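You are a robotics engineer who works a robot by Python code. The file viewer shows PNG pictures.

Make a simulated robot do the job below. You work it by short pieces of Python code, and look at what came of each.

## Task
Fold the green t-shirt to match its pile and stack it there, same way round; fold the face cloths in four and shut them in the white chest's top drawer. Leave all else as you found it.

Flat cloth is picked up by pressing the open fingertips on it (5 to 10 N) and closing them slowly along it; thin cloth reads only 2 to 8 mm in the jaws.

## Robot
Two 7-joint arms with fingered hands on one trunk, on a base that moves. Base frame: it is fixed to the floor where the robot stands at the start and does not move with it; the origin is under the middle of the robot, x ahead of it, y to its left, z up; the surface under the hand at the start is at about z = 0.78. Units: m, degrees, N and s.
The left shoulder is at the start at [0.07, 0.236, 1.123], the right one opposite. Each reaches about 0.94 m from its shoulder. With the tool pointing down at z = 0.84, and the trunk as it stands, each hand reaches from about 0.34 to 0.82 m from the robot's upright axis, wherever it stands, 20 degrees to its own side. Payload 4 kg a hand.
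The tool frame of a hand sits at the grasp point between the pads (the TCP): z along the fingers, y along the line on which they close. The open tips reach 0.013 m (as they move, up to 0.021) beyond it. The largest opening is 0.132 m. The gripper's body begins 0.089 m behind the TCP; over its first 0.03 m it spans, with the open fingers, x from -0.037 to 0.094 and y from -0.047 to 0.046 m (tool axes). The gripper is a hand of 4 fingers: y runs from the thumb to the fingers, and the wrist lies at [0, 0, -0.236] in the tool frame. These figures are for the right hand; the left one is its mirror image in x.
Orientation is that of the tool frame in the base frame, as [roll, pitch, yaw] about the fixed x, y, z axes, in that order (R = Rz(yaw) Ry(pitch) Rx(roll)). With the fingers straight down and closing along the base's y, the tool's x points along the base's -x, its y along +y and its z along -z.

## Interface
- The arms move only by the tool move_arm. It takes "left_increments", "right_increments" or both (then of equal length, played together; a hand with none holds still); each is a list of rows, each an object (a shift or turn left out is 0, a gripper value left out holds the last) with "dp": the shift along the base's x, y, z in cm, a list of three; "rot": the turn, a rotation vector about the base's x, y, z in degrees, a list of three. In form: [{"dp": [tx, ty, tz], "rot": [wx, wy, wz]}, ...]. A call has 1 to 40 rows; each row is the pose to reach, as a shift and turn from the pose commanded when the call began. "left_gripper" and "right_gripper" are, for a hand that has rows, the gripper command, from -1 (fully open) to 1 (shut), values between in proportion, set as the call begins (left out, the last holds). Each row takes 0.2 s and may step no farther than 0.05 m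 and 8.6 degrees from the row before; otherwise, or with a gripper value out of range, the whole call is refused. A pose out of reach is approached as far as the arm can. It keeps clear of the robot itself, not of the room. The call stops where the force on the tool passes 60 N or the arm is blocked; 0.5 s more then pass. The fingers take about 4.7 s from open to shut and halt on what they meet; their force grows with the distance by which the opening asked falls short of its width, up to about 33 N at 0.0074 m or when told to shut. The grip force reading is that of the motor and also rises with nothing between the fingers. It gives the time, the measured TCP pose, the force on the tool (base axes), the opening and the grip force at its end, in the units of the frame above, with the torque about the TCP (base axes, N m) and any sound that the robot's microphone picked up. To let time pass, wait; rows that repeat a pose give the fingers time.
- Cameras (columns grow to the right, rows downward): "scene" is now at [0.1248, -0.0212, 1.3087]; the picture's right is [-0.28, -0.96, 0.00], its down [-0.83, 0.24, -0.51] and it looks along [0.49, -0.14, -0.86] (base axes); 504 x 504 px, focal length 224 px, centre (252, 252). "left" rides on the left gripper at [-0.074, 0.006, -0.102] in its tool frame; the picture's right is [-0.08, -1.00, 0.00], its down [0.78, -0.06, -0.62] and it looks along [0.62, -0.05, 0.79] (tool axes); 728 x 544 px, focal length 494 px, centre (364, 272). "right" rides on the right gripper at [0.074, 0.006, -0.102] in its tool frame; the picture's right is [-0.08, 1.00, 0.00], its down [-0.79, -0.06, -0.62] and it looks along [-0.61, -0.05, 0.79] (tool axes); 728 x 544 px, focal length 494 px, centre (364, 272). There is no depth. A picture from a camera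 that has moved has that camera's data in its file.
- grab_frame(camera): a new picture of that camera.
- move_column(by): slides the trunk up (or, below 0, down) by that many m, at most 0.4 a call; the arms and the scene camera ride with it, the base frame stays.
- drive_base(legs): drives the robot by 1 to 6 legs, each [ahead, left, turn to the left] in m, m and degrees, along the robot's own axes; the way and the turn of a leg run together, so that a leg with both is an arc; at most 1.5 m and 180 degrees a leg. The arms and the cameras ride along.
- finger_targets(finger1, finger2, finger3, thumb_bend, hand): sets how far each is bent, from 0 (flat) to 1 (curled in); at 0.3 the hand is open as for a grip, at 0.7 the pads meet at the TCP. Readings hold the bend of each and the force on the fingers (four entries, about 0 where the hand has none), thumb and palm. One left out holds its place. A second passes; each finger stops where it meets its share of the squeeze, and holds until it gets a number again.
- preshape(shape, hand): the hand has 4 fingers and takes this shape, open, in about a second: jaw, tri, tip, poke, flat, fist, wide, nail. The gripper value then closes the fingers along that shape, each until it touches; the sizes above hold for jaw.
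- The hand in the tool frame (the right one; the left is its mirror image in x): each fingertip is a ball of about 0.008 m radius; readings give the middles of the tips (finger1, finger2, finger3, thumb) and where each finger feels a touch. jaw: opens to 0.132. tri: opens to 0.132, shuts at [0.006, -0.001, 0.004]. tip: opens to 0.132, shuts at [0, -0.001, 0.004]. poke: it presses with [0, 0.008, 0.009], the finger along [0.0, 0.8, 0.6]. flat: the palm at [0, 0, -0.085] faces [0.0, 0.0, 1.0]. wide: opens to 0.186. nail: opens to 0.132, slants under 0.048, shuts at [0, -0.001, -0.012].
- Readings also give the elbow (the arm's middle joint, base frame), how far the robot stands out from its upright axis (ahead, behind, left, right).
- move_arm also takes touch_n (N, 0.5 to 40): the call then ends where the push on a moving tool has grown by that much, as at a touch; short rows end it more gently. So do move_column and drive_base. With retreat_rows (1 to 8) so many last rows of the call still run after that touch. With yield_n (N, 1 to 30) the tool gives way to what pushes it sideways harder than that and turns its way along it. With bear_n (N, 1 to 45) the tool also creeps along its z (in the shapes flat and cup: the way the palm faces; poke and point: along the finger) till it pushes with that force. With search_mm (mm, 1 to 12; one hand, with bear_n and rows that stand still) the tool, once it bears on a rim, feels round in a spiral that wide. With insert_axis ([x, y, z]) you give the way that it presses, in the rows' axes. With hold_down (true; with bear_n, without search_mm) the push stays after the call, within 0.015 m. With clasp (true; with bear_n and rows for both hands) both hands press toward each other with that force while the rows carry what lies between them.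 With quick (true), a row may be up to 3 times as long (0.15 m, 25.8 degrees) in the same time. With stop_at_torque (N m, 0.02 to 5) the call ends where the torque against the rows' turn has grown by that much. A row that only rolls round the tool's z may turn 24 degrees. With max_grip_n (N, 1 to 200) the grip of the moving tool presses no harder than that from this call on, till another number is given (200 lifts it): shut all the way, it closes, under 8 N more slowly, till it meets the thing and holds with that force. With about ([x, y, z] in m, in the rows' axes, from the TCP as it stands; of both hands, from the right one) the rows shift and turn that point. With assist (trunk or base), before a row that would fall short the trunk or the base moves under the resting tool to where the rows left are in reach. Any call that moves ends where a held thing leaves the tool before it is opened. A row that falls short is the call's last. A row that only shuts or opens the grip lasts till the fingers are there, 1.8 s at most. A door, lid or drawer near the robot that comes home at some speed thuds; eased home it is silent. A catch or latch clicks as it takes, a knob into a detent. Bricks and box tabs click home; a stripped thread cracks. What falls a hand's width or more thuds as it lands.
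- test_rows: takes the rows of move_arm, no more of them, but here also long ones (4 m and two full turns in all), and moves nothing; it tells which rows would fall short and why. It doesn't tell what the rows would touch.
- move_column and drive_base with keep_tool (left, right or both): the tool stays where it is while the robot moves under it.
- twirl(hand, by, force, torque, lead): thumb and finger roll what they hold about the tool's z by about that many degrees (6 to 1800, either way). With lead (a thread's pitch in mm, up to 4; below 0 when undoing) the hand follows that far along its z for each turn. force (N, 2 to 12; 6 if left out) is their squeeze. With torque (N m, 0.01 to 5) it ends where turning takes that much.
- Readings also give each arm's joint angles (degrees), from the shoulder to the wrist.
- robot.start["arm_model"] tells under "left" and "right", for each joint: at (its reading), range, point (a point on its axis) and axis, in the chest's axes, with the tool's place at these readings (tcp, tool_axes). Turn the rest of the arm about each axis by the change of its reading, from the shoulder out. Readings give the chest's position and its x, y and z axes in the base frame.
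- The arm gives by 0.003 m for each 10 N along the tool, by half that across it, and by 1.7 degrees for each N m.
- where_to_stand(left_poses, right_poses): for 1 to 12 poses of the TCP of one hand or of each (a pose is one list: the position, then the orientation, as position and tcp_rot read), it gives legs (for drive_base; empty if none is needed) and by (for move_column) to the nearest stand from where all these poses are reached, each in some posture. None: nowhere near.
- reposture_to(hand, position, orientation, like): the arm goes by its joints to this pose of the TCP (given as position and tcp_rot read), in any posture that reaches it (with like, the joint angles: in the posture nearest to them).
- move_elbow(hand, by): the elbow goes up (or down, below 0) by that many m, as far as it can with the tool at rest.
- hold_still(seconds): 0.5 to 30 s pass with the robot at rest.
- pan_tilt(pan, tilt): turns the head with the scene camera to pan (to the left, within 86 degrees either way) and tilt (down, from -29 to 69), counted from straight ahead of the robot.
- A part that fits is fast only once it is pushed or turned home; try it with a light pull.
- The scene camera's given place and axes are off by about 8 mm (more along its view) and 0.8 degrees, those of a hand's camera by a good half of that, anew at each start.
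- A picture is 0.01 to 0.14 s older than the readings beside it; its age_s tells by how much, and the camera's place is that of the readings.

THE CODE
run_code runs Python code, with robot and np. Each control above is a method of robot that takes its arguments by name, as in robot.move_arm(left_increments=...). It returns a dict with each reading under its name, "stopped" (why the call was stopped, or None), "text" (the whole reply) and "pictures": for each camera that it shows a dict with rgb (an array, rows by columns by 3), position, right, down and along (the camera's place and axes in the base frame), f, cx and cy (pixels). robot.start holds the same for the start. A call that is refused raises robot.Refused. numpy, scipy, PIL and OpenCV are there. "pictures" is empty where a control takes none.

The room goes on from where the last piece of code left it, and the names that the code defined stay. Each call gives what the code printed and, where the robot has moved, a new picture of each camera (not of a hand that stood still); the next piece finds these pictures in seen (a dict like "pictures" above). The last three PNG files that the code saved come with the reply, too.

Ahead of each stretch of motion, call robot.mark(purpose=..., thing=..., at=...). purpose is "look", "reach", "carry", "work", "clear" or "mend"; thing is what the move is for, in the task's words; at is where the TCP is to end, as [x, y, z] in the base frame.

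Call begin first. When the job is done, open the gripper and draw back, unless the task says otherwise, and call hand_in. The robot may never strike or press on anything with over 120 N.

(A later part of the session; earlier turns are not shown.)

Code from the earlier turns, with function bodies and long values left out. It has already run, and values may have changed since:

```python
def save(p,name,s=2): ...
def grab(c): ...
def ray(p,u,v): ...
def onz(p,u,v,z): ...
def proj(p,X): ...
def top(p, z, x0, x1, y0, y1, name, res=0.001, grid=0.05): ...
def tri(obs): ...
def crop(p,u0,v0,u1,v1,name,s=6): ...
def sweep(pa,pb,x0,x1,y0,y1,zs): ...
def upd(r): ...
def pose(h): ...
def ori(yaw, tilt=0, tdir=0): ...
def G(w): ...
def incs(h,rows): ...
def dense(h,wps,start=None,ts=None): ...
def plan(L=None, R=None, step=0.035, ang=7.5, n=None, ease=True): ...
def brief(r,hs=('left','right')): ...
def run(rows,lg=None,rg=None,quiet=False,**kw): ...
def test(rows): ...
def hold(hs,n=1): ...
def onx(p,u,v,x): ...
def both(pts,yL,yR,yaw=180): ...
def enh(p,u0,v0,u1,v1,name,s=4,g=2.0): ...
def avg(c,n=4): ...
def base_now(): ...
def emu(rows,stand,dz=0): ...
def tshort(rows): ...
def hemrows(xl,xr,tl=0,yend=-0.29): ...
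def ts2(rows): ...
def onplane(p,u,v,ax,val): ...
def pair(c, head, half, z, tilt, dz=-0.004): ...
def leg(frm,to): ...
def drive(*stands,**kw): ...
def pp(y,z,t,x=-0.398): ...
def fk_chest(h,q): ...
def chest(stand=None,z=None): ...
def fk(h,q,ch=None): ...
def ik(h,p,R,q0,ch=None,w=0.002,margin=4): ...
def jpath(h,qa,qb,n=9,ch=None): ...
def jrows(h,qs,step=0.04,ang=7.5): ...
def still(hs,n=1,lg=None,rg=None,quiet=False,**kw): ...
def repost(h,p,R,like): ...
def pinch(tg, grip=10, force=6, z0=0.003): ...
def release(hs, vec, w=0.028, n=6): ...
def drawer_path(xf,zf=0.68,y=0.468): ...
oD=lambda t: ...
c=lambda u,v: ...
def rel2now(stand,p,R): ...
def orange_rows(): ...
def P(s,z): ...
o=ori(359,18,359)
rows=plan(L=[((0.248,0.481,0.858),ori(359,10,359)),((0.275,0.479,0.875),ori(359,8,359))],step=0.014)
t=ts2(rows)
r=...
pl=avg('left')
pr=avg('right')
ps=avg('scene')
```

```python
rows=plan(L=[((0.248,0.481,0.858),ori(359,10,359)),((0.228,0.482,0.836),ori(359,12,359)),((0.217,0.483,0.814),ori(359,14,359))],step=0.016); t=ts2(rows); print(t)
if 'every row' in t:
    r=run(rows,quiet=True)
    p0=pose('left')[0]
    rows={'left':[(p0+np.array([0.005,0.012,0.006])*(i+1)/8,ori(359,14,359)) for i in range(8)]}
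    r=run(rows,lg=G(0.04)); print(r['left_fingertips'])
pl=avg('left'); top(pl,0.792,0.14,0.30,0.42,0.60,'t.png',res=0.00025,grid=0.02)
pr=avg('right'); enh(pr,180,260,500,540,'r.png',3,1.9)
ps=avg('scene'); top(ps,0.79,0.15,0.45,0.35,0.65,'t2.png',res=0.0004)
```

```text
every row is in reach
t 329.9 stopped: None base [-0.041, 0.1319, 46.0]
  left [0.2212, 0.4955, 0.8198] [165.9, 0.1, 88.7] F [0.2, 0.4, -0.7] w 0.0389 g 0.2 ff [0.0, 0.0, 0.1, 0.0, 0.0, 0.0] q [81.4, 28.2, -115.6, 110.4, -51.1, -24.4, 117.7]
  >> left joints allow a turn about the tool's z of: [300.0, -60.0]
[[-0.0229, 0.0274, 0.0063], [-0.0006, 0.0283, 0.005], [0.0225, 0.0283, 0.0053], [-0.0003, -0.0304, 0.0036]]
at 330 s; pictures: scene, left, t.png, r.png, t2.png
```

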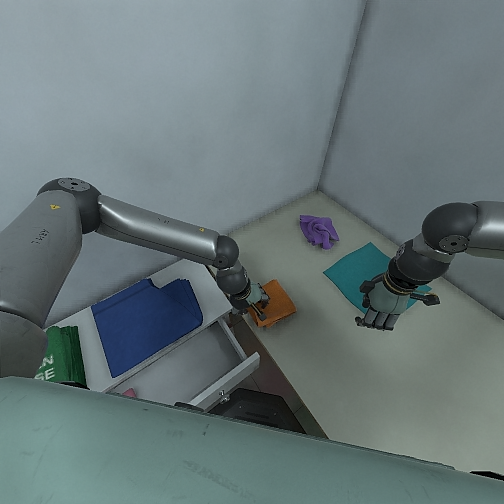

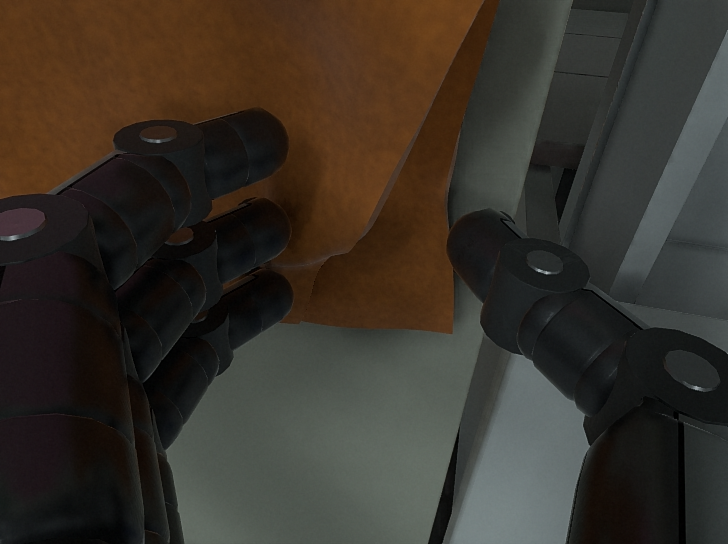

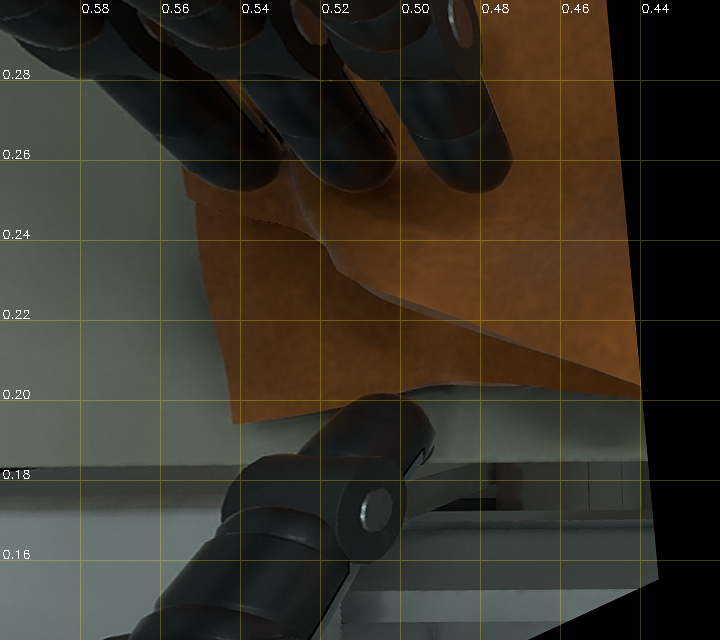

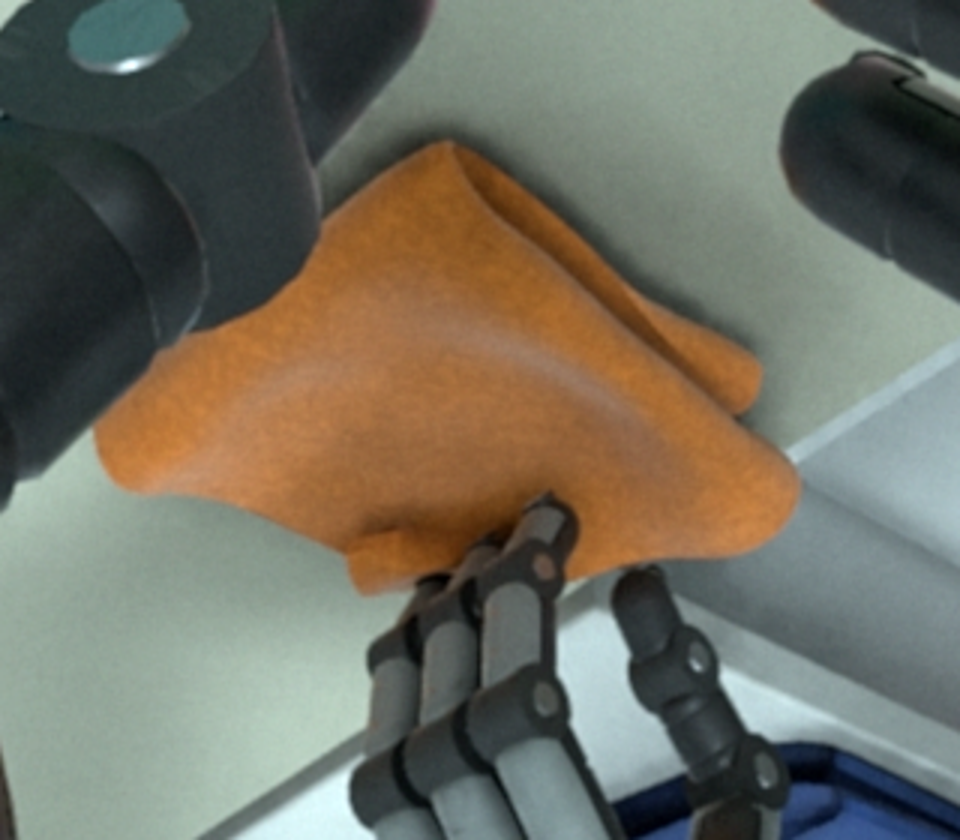

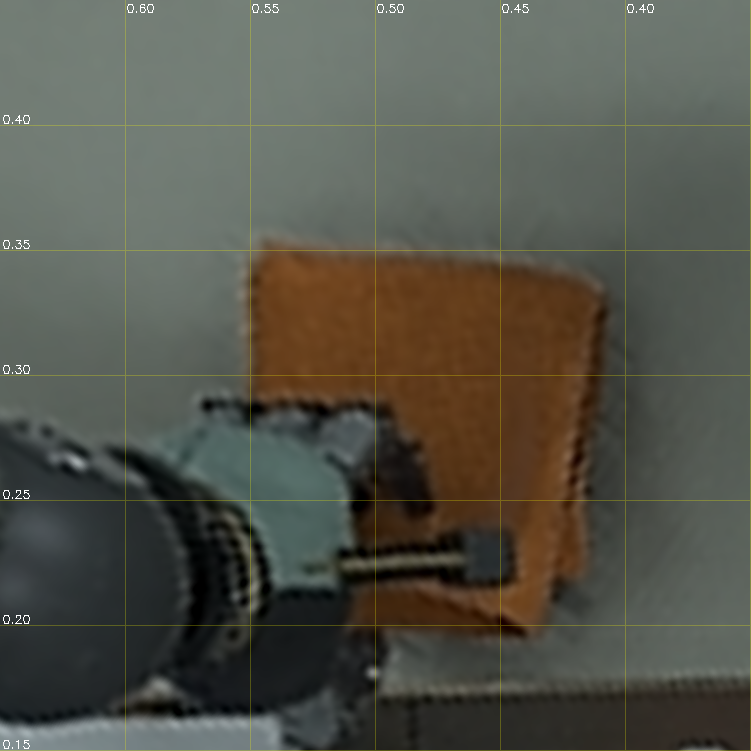

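```python
pl=avg('left',8); enh(pl,200,160,470,370,'l.png',4,2.6)
pr=avg('right',8); enh(pr,260,400,380,490,'r.png',8,2.2)
```

```text
at 330 s; pictures: l.png, r.png
```

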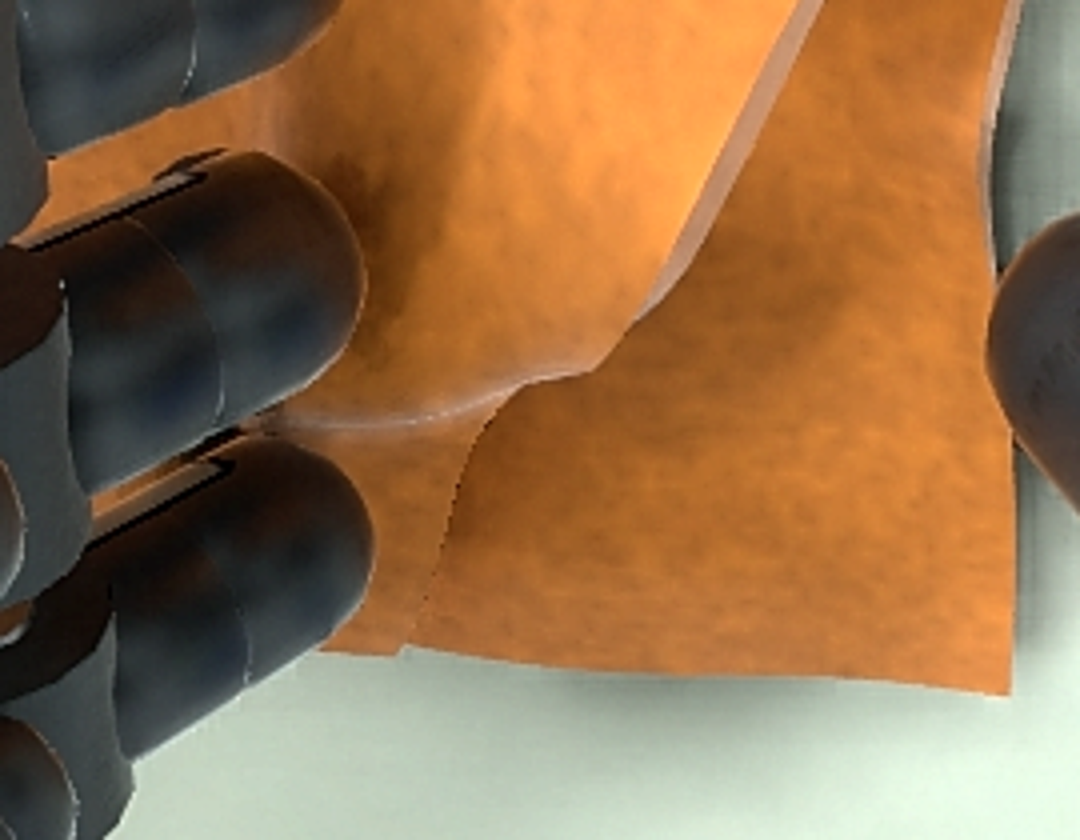

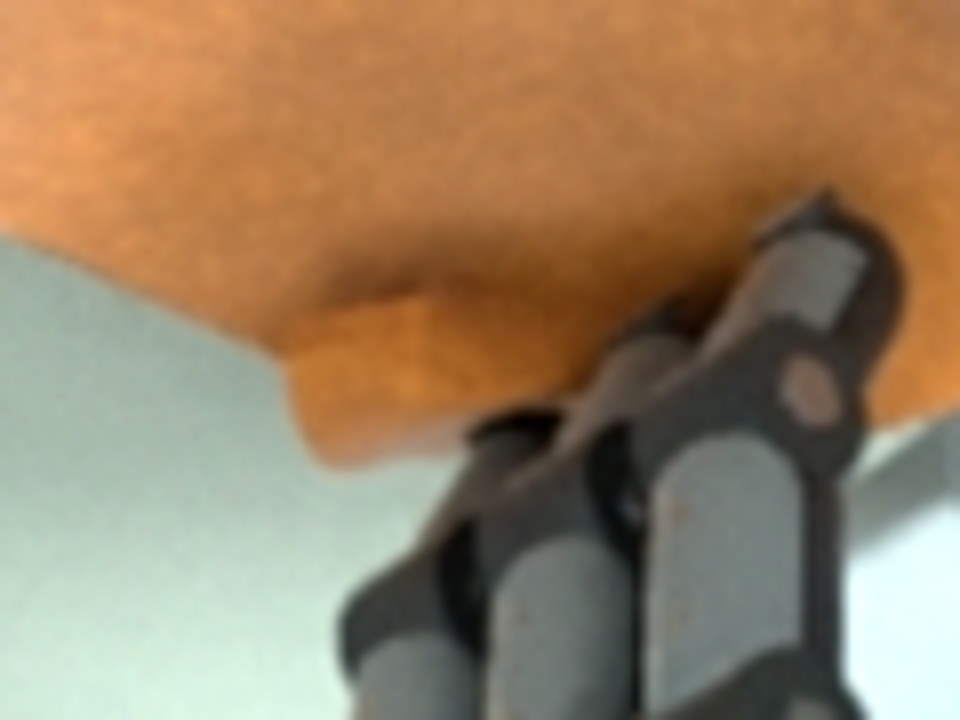

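```python
for uv in [(212,404),(228,424),(260,429),(295.6,444),(297,452),(301,458),(315,457),(312,437)]:
    print(uv,np.round(onplane(pr,*uv,1,0.542),4),np.round(onplane(pr,*uv,1,0.52),4))
print(pr['position'])
```

```text
(212, 404) [0.3399 0.542  0.7954] [0.3484 0.52   0.812 ]
(228, 424) [0.322  0.542  0.8067] [0.3316 0.52   0.8226]
(260, 429) [0.2921 0.542  0.7985] [0.3037 0.52   0.8149]
(295.6, 444) [0.2543 0.542  0.7976] [0.2684 0.52   0.8141]
(297, 452) [0.2519 0.542  0.8046] [0.2662 0.52   0.8206]
(301, 458) [0.2471 0.542  0.8085] [0.2616 0.52   0.8243]
(315, 457) [0.2321 0.542  0.8017] [0.2476 0.52   0.8179]
(312, 437) [0.2372 0.542  0.7832] [0.2523 0.52   0.8007]
[0.4699 0.2045 1.0503]
at 330 s; pictures: none, as the robot has not moved
```

```python
o=ori(359,13,359)
rows=plan(L=[((0.2245,0.478,0.819),o),((0.2245,0.476,0.805),o)],step=0.012); t=ts2(rows); print(t)
if 'every row' in t:
    run(rows,quiet=True,lg=G(0.042))
    r=still(('left',),5,bear_n=7)
    print(r['left_fingertips'])
    pl=avg('left'); enh(pl,150,60,560,420,'l.png',3,2.0)
```

```text
every row is in reach
t 332.7 stopped: None base [-0.041, 0.1319, 46.0]
  left [0.2248, 0.4758, 0.8048] [166.8, -0.1, 89.2] F [-0.7, 1.3, 6.6] w 0.0419 g 0.1 ff [0.1, 0.0, 0.0, 0.1, 1.9, 0.0] q [79.0, 24.7, -115.4, 108.6, -52.2, -26.0, 120.2]
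  >> left joints allow a turn about the tool's z of: [310.0, -60.0]
[[-0.0231, 0.0288, 0.0049], [-0.0006, 0.0293, 0.0045], [0.0233, 0.0294, 0.0051], [-0.0003, -0.0304, 0.0036]]
at 333 s; pictures: scene, left, l.png
```

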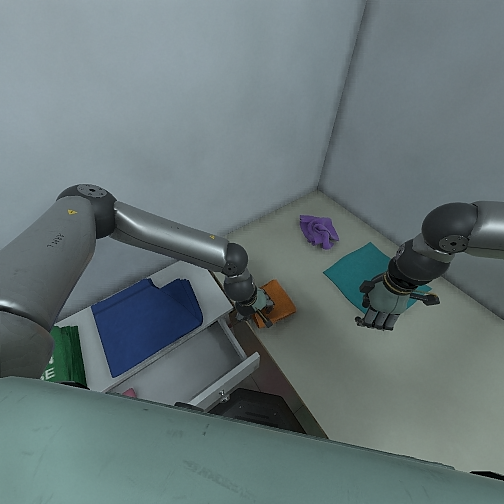

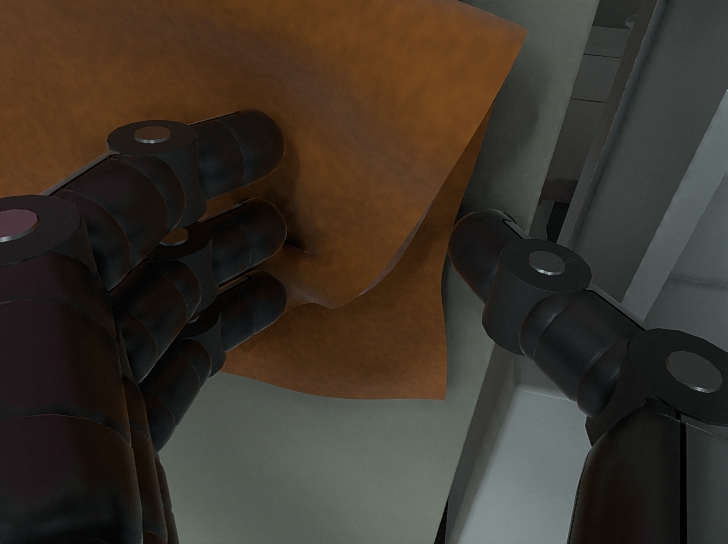

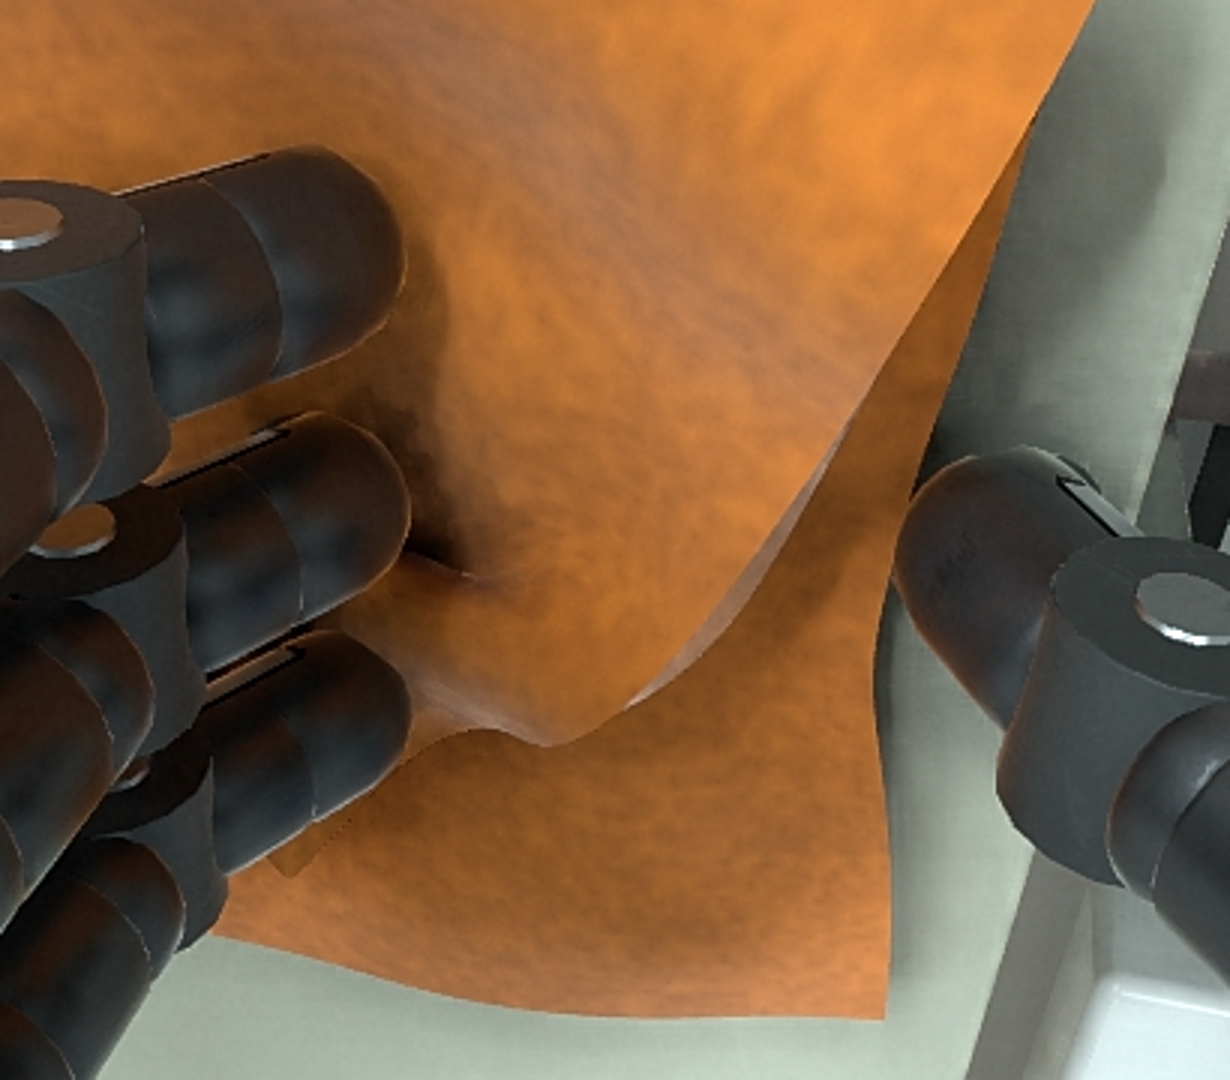

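```python
r=still(('left',),1,lg=1,bear_n=7,max_grip_n=10)
print(r['left_fingertips'])
pl=avg('left'); enh(pl,150,20,600,420,'l.png',3,2.0)
pr=avg('right'); enh(pr,180,260,500,540,'r.png',3,1.9)
```

```text
t 335.6 stopped: None base [-0.041, 0.1319, 46.0]
  left [0.2271, 0.4757, 0.8059] [166.5, 0.0, 89.3] F [2.5, 1.6, 7.0] w 0.0066 g 10.4 ff [0.0, 0.0, 0.1, 0.1, 0.0, 0.0] q [79.0, 24.7, -115.2, 108.5, -52.0, -26.2, 120.1]
  >> left joints allow a turn about the tool's z of: [310.0, -60.0]
[[-0.0231, 0.0173, 0.0048], [-0.0001, 0.0194, 0.0066], [0.023, 0.0218, 0.0054], [0.0003, -0.0032, 0.0024]]
at 336 s; pictures: scene, left, l.png, r.png
```

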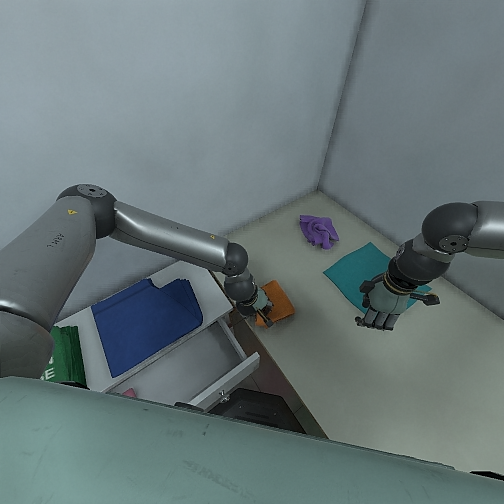

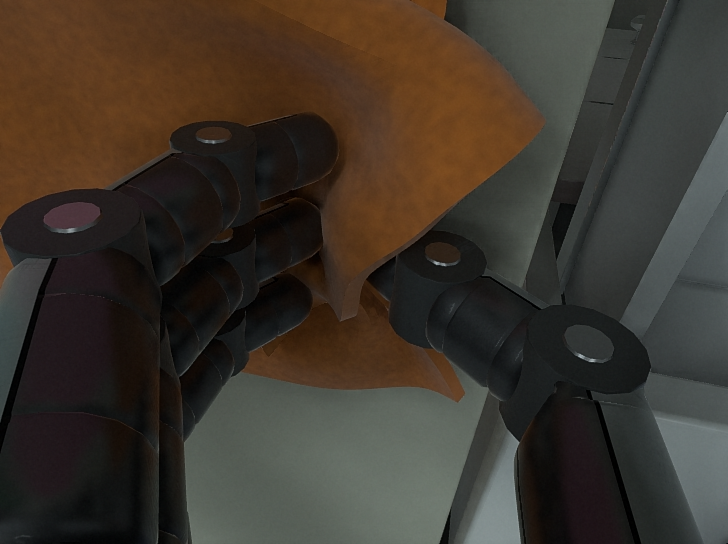

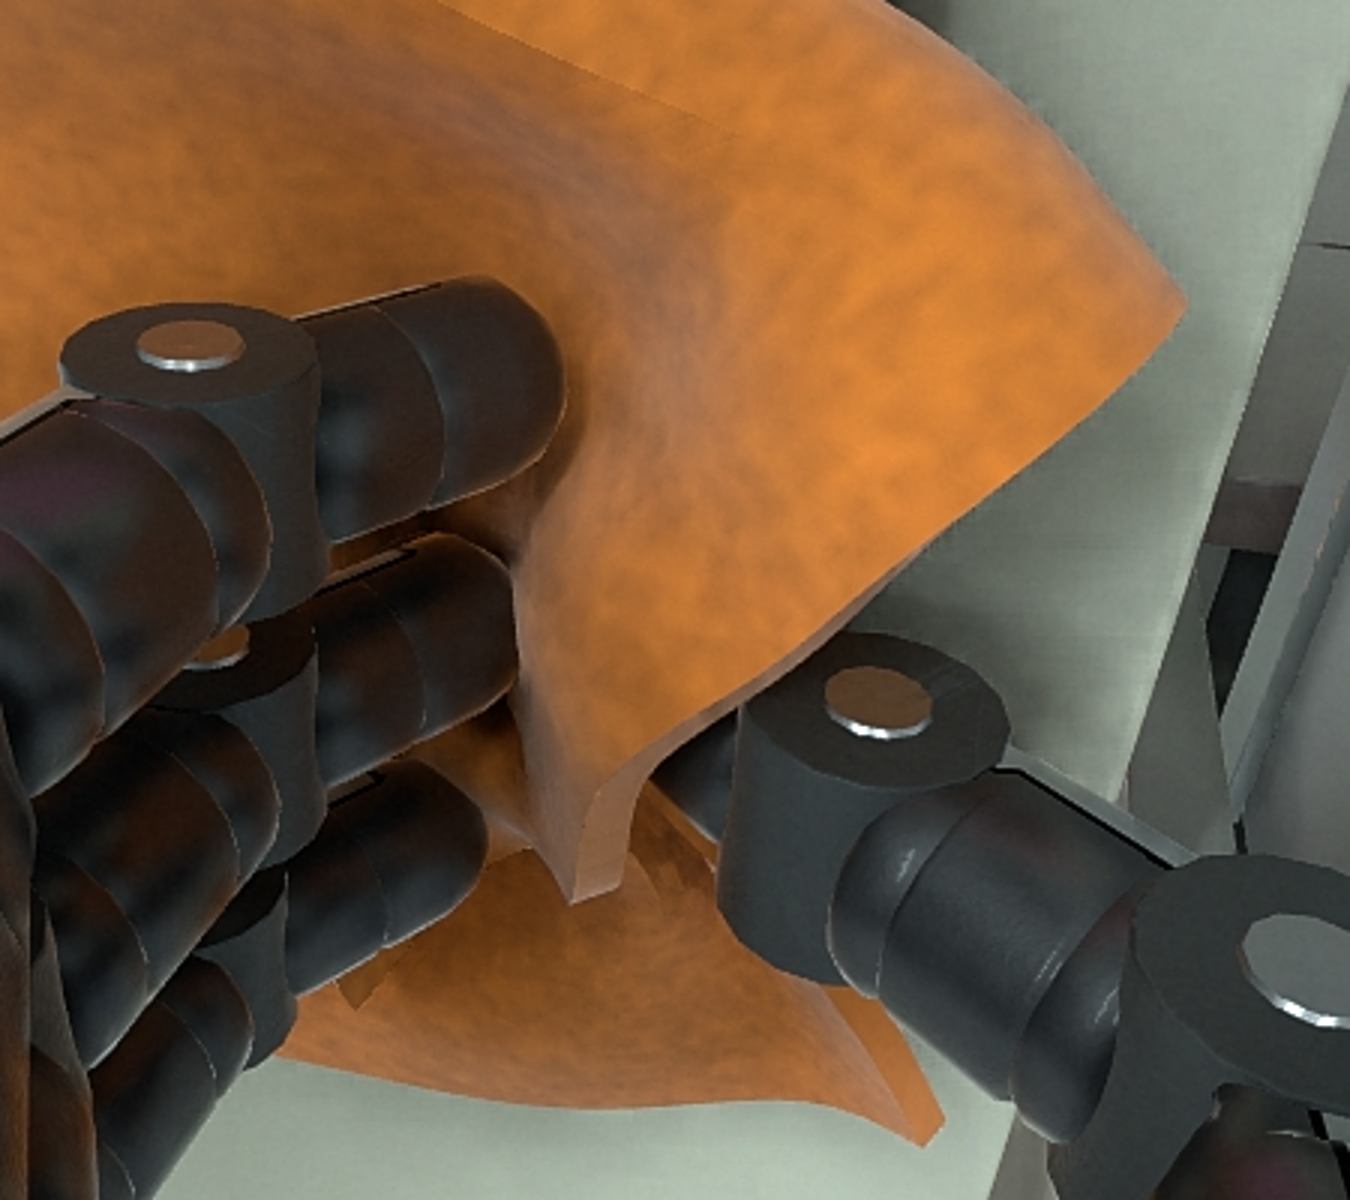

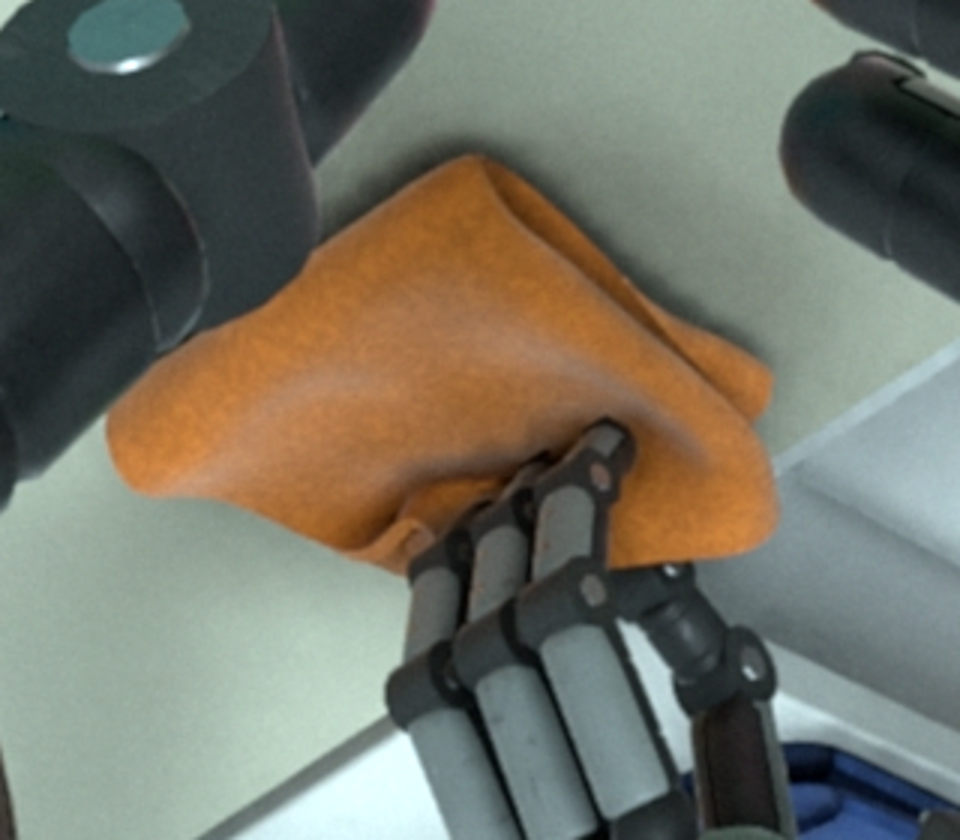

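```python
rows=plan(L=[((0.232,0.4755,0.825),ori(358,12,359)),((0.25,0.474,0.852),ori(357,8,359)),((0.275,0.472,0.872),ori(356,4,359))],step=0.014); t=ts2(rows); print(t)
if 'every row' in t:
    r=run(rows); print(r['left_fingertips'])
pl=avg('left'); enh(pl,100,0,650,420,'l.png',2,2.0)
pr=avg('right'); enh(pr,180,260,500,540,'r.png',3,1.9)
ps=avg('scene'); top(ps,0.79,0.15,0.45,0.35,0.65,'t2.png',res=0.0004)
```

```text
every row is in reach
t 337.7 stopped: None base [-0.041, 0.1319, 46.0]
  left [0.2734, 0.4723, 0.8684] [176.7, 0.0, 85.8] F [-0.2, 0.5, -1.1] w 0.005 g 10.2 ff [0.0, 0.1, 0.0, 0.0, 0.0, 0.0] q [86.5, 12.9, -109.3, 98.0, -67.7, -8.1, 123.8]
  >> left joints allow a turn about the tool's z of: [310.0, -50.0]
[[-0.0231, 0.0116, 0.0039], [-0.0007, 0.0181, 0.0057], [0.0221, 0.0182, 0.0038], [0.0003, -0.0032, 0.0024]]
at 338 s; pictures: scene, left, l.png, r.png, t2.png
```

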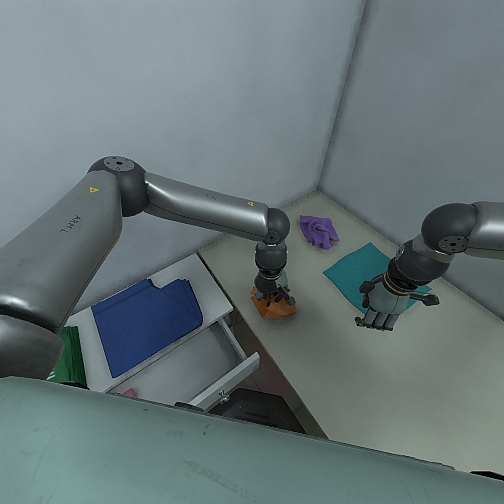

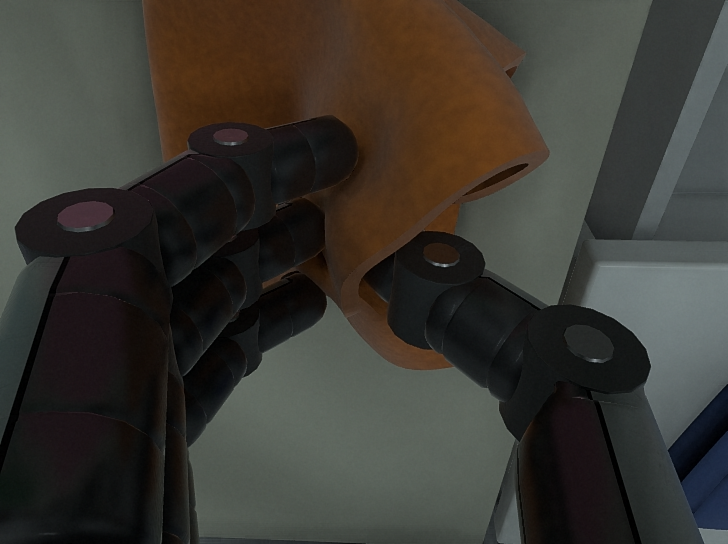

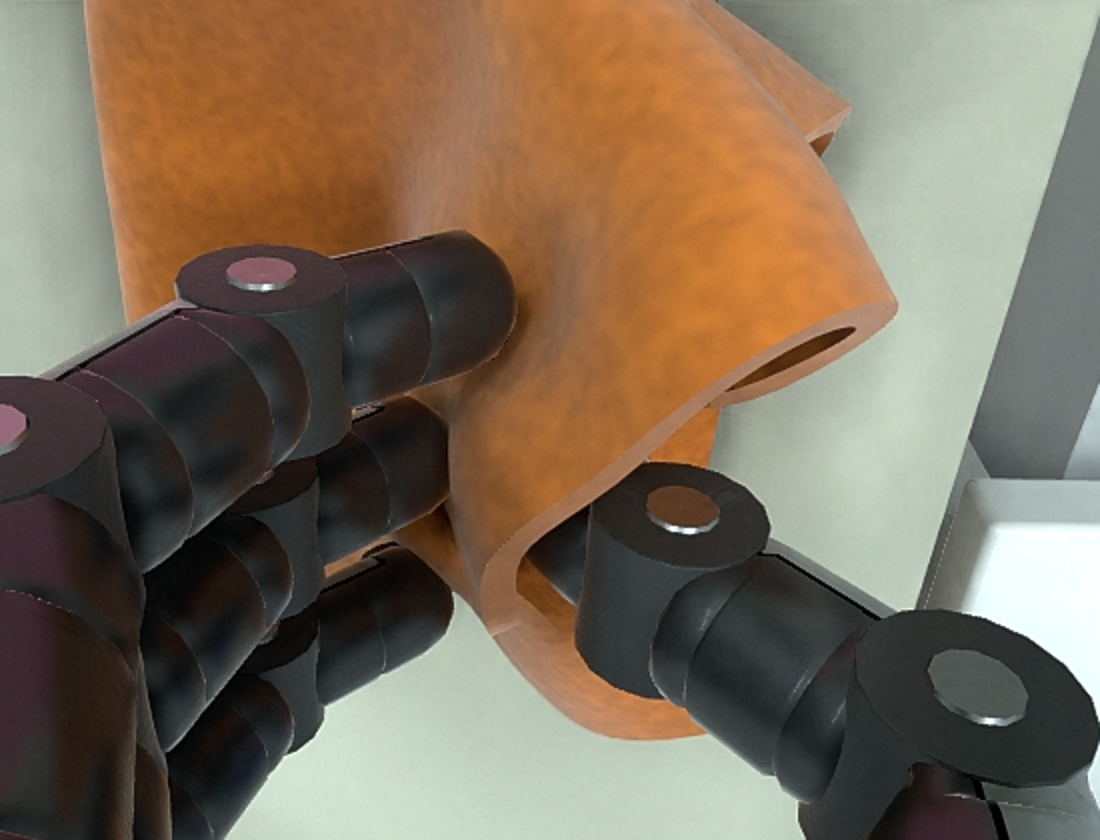

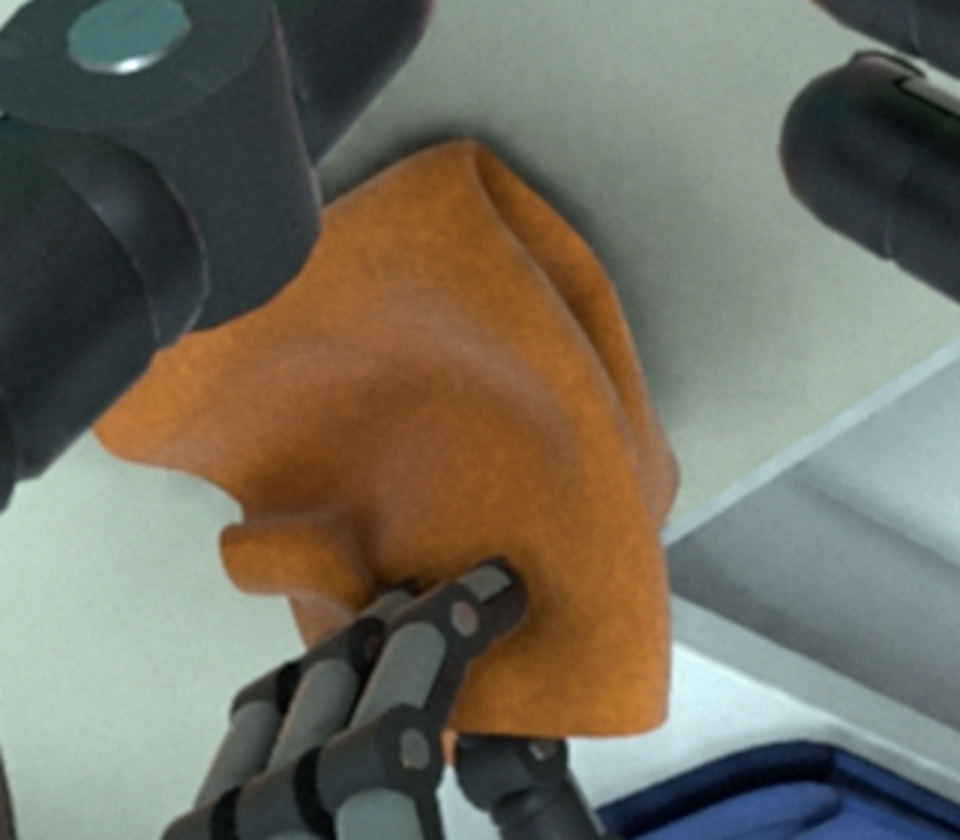

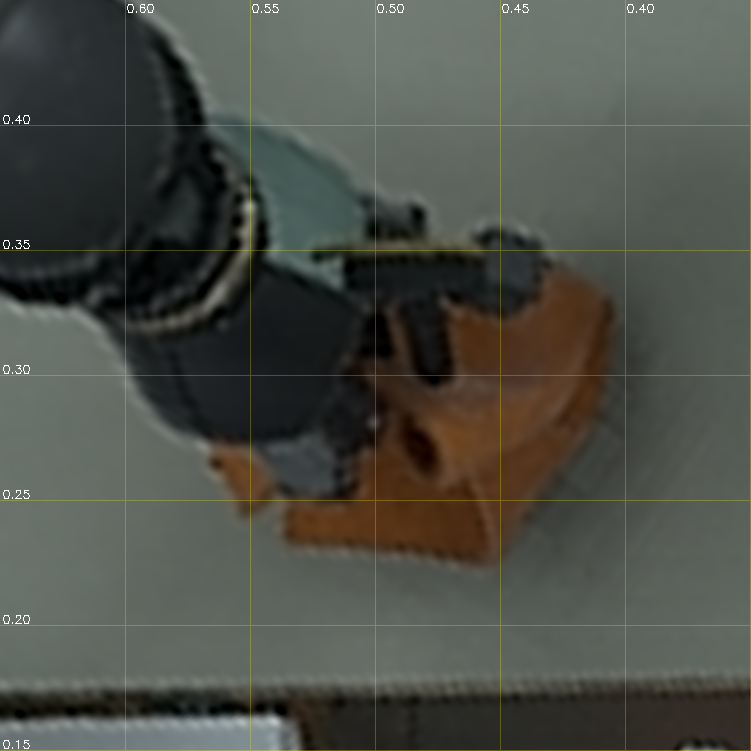

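```python
rows=plan(L=[((0.25,0.474,0.852),ori(357,6,359)),((0.234,0.4755,0.828),ori(358,6,359)),((0.229,0.4757,0.813),ori(359,6,359))],step=0.016); t=ts2(rows); print(t)
if 'every row' in t:
    r=run(rows,quiet=True)
    p0=pose('left')[0]
    rows={'left':[(p0+np.array([-0.024,0.002,0.004])*(i+1)/8,ori(359,6-6*(i+1)/8,359)) for i in range(8)]}
    print(ts2(rows))
    r=run(rows,lg=G(0.034)); print(r['left_fingertips'])
pl=avg('left'); enh(pl,100,0,650,420,'l.png',2,2.0)
pr=avg('right'); enh(pr,180,260,500,540,'r.png',3,1.9)
ps=avg('scene'); top(ps,0.79,0.15,0.45,0.35,0.65,'t2.png',res=0.0004)
```

```text
every row is in reach
every row is in reach
t 341.4 stopped: None base [-0.041, 0.1319, 46.0]
  left [0.2048, 0.4768, 0.8171] [179.8, 0.3, 88.9] F [0.3, 0.5, -0.7] w 0.0343 g 0.0 ff [0.0, 0.0, 0.0, 0.0, 0.0, 0.1] q [82.1, 18.4, -113.8, 103.7, -65.5, -13.5, 126.5]
  >> left joints allow a turn about the tool's z of: [310.0, -50.0]
[[-0.0233, 0.0248, 0.0051], [-0.0002, 0.0249, 0.0052], [0.0227, 0.0253, 0.0052], [-0.0001, -0.026, 0.0024]]
at 341 s; pictures: scene, left, l.png, r.png, t2.png
```

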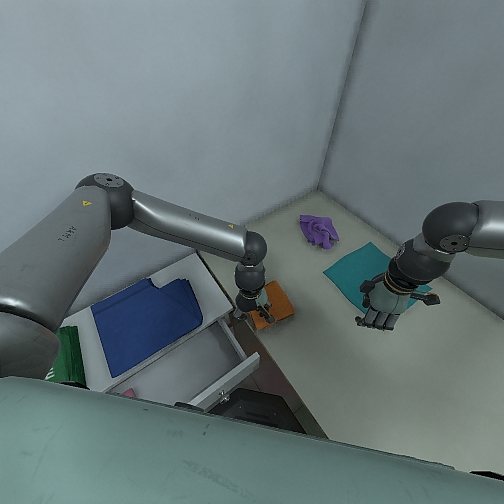

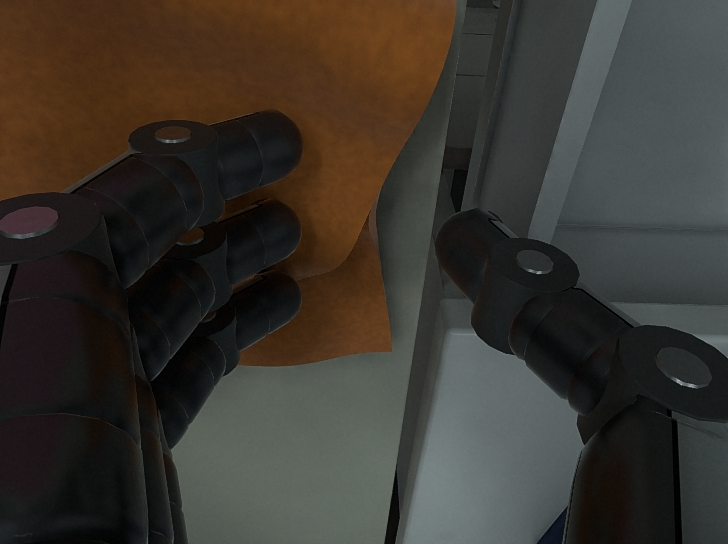

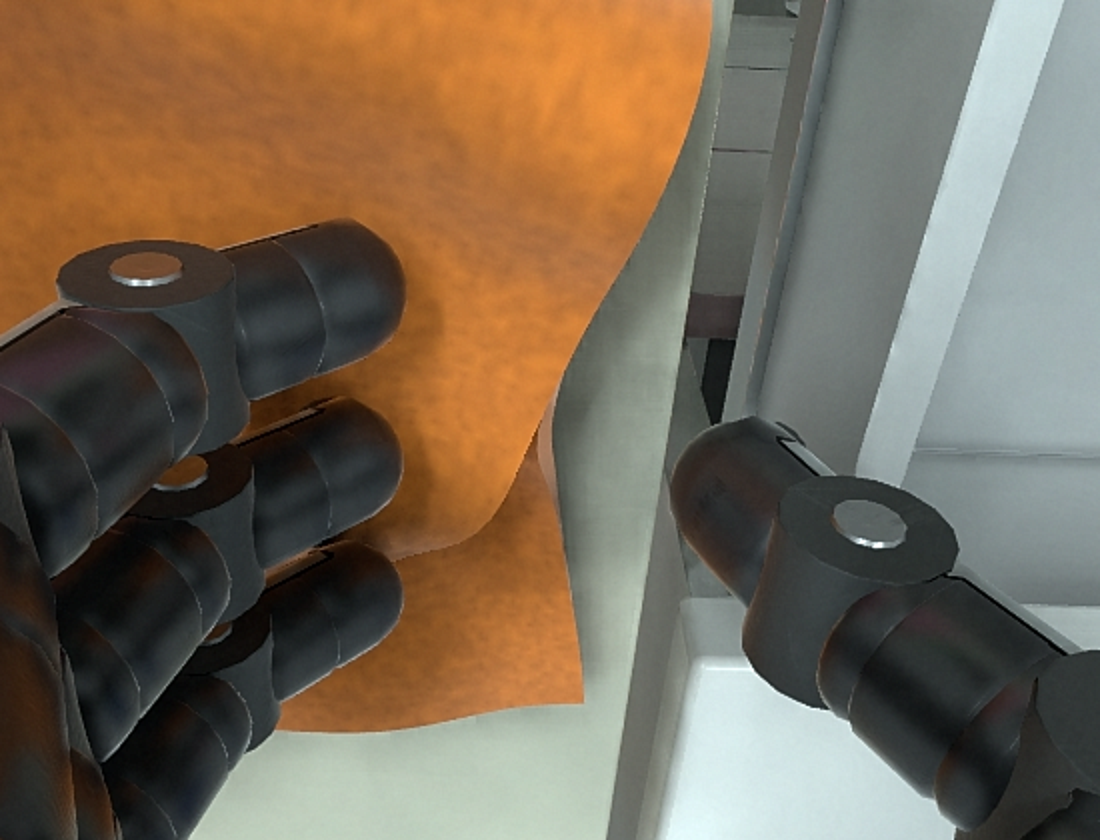

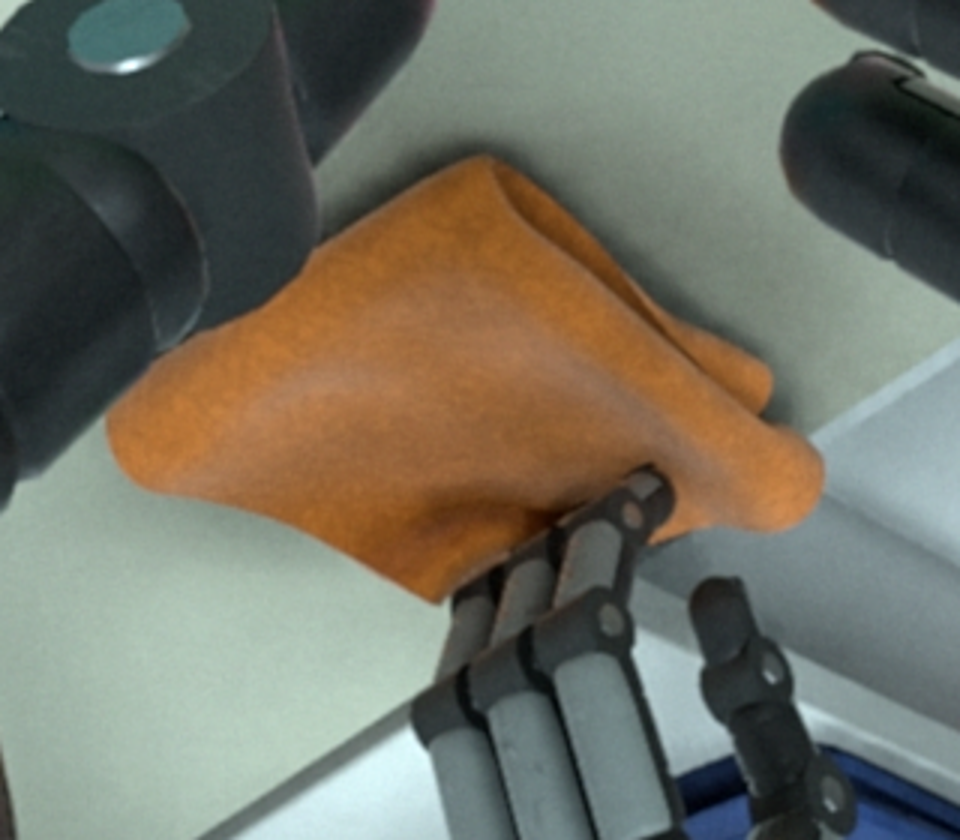

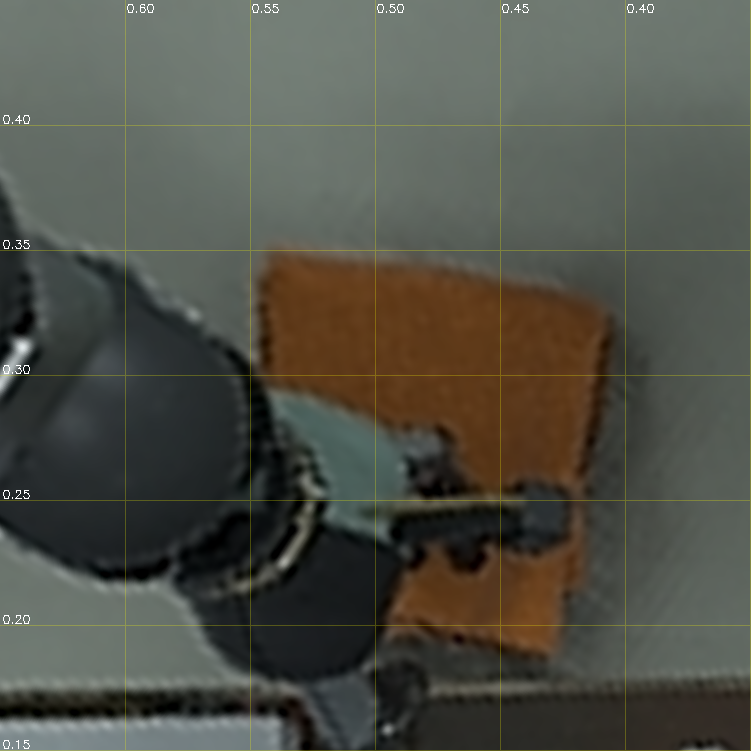

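```python
rows=plan(L=[((0.185,0.472,0.818),ori(359)),((0.172,0.47,0.828),ori(359)),((0.185,0.478,0.865),ori(359))],step=0.012); t=ts2(rows); print(t)
if 'every row' in t:
    r=run(rows)
pl=avg('left'); top(pl,0.792,0.14,0.38,0.40,0.60,'t.png',res=0.0003,grid=0.02)
pr=avg('right'); enh(pr,180,260,500,540,'r.png',3,1.9)
ps=avg('scene'); top(ps,0.79,0.15,0.45,0.35,0.65,'t2.png',res=0.0004)
```

```text
every row is in reach
t 343.7 stopped: None base [-0.041, 0.1319, 46.0]
  left [0.1845, 0.4788, 0.8649] [-179.7, -0.1, 88.7] F [0.1, 0.4, -0.6] w 0.0343 g 0.1 ff [0.0, 0.0, 0.0, 0.0, 0.0, 0.0] q [87.2, 21.8, -111.6, 112.4, -70.0, -11.0, 131.7]
  >> left joints allow a turn about the tool's z of: [310.0, -40.0]
at 344 s; pictures: scene, left, t.png, r.png, t2.png
```

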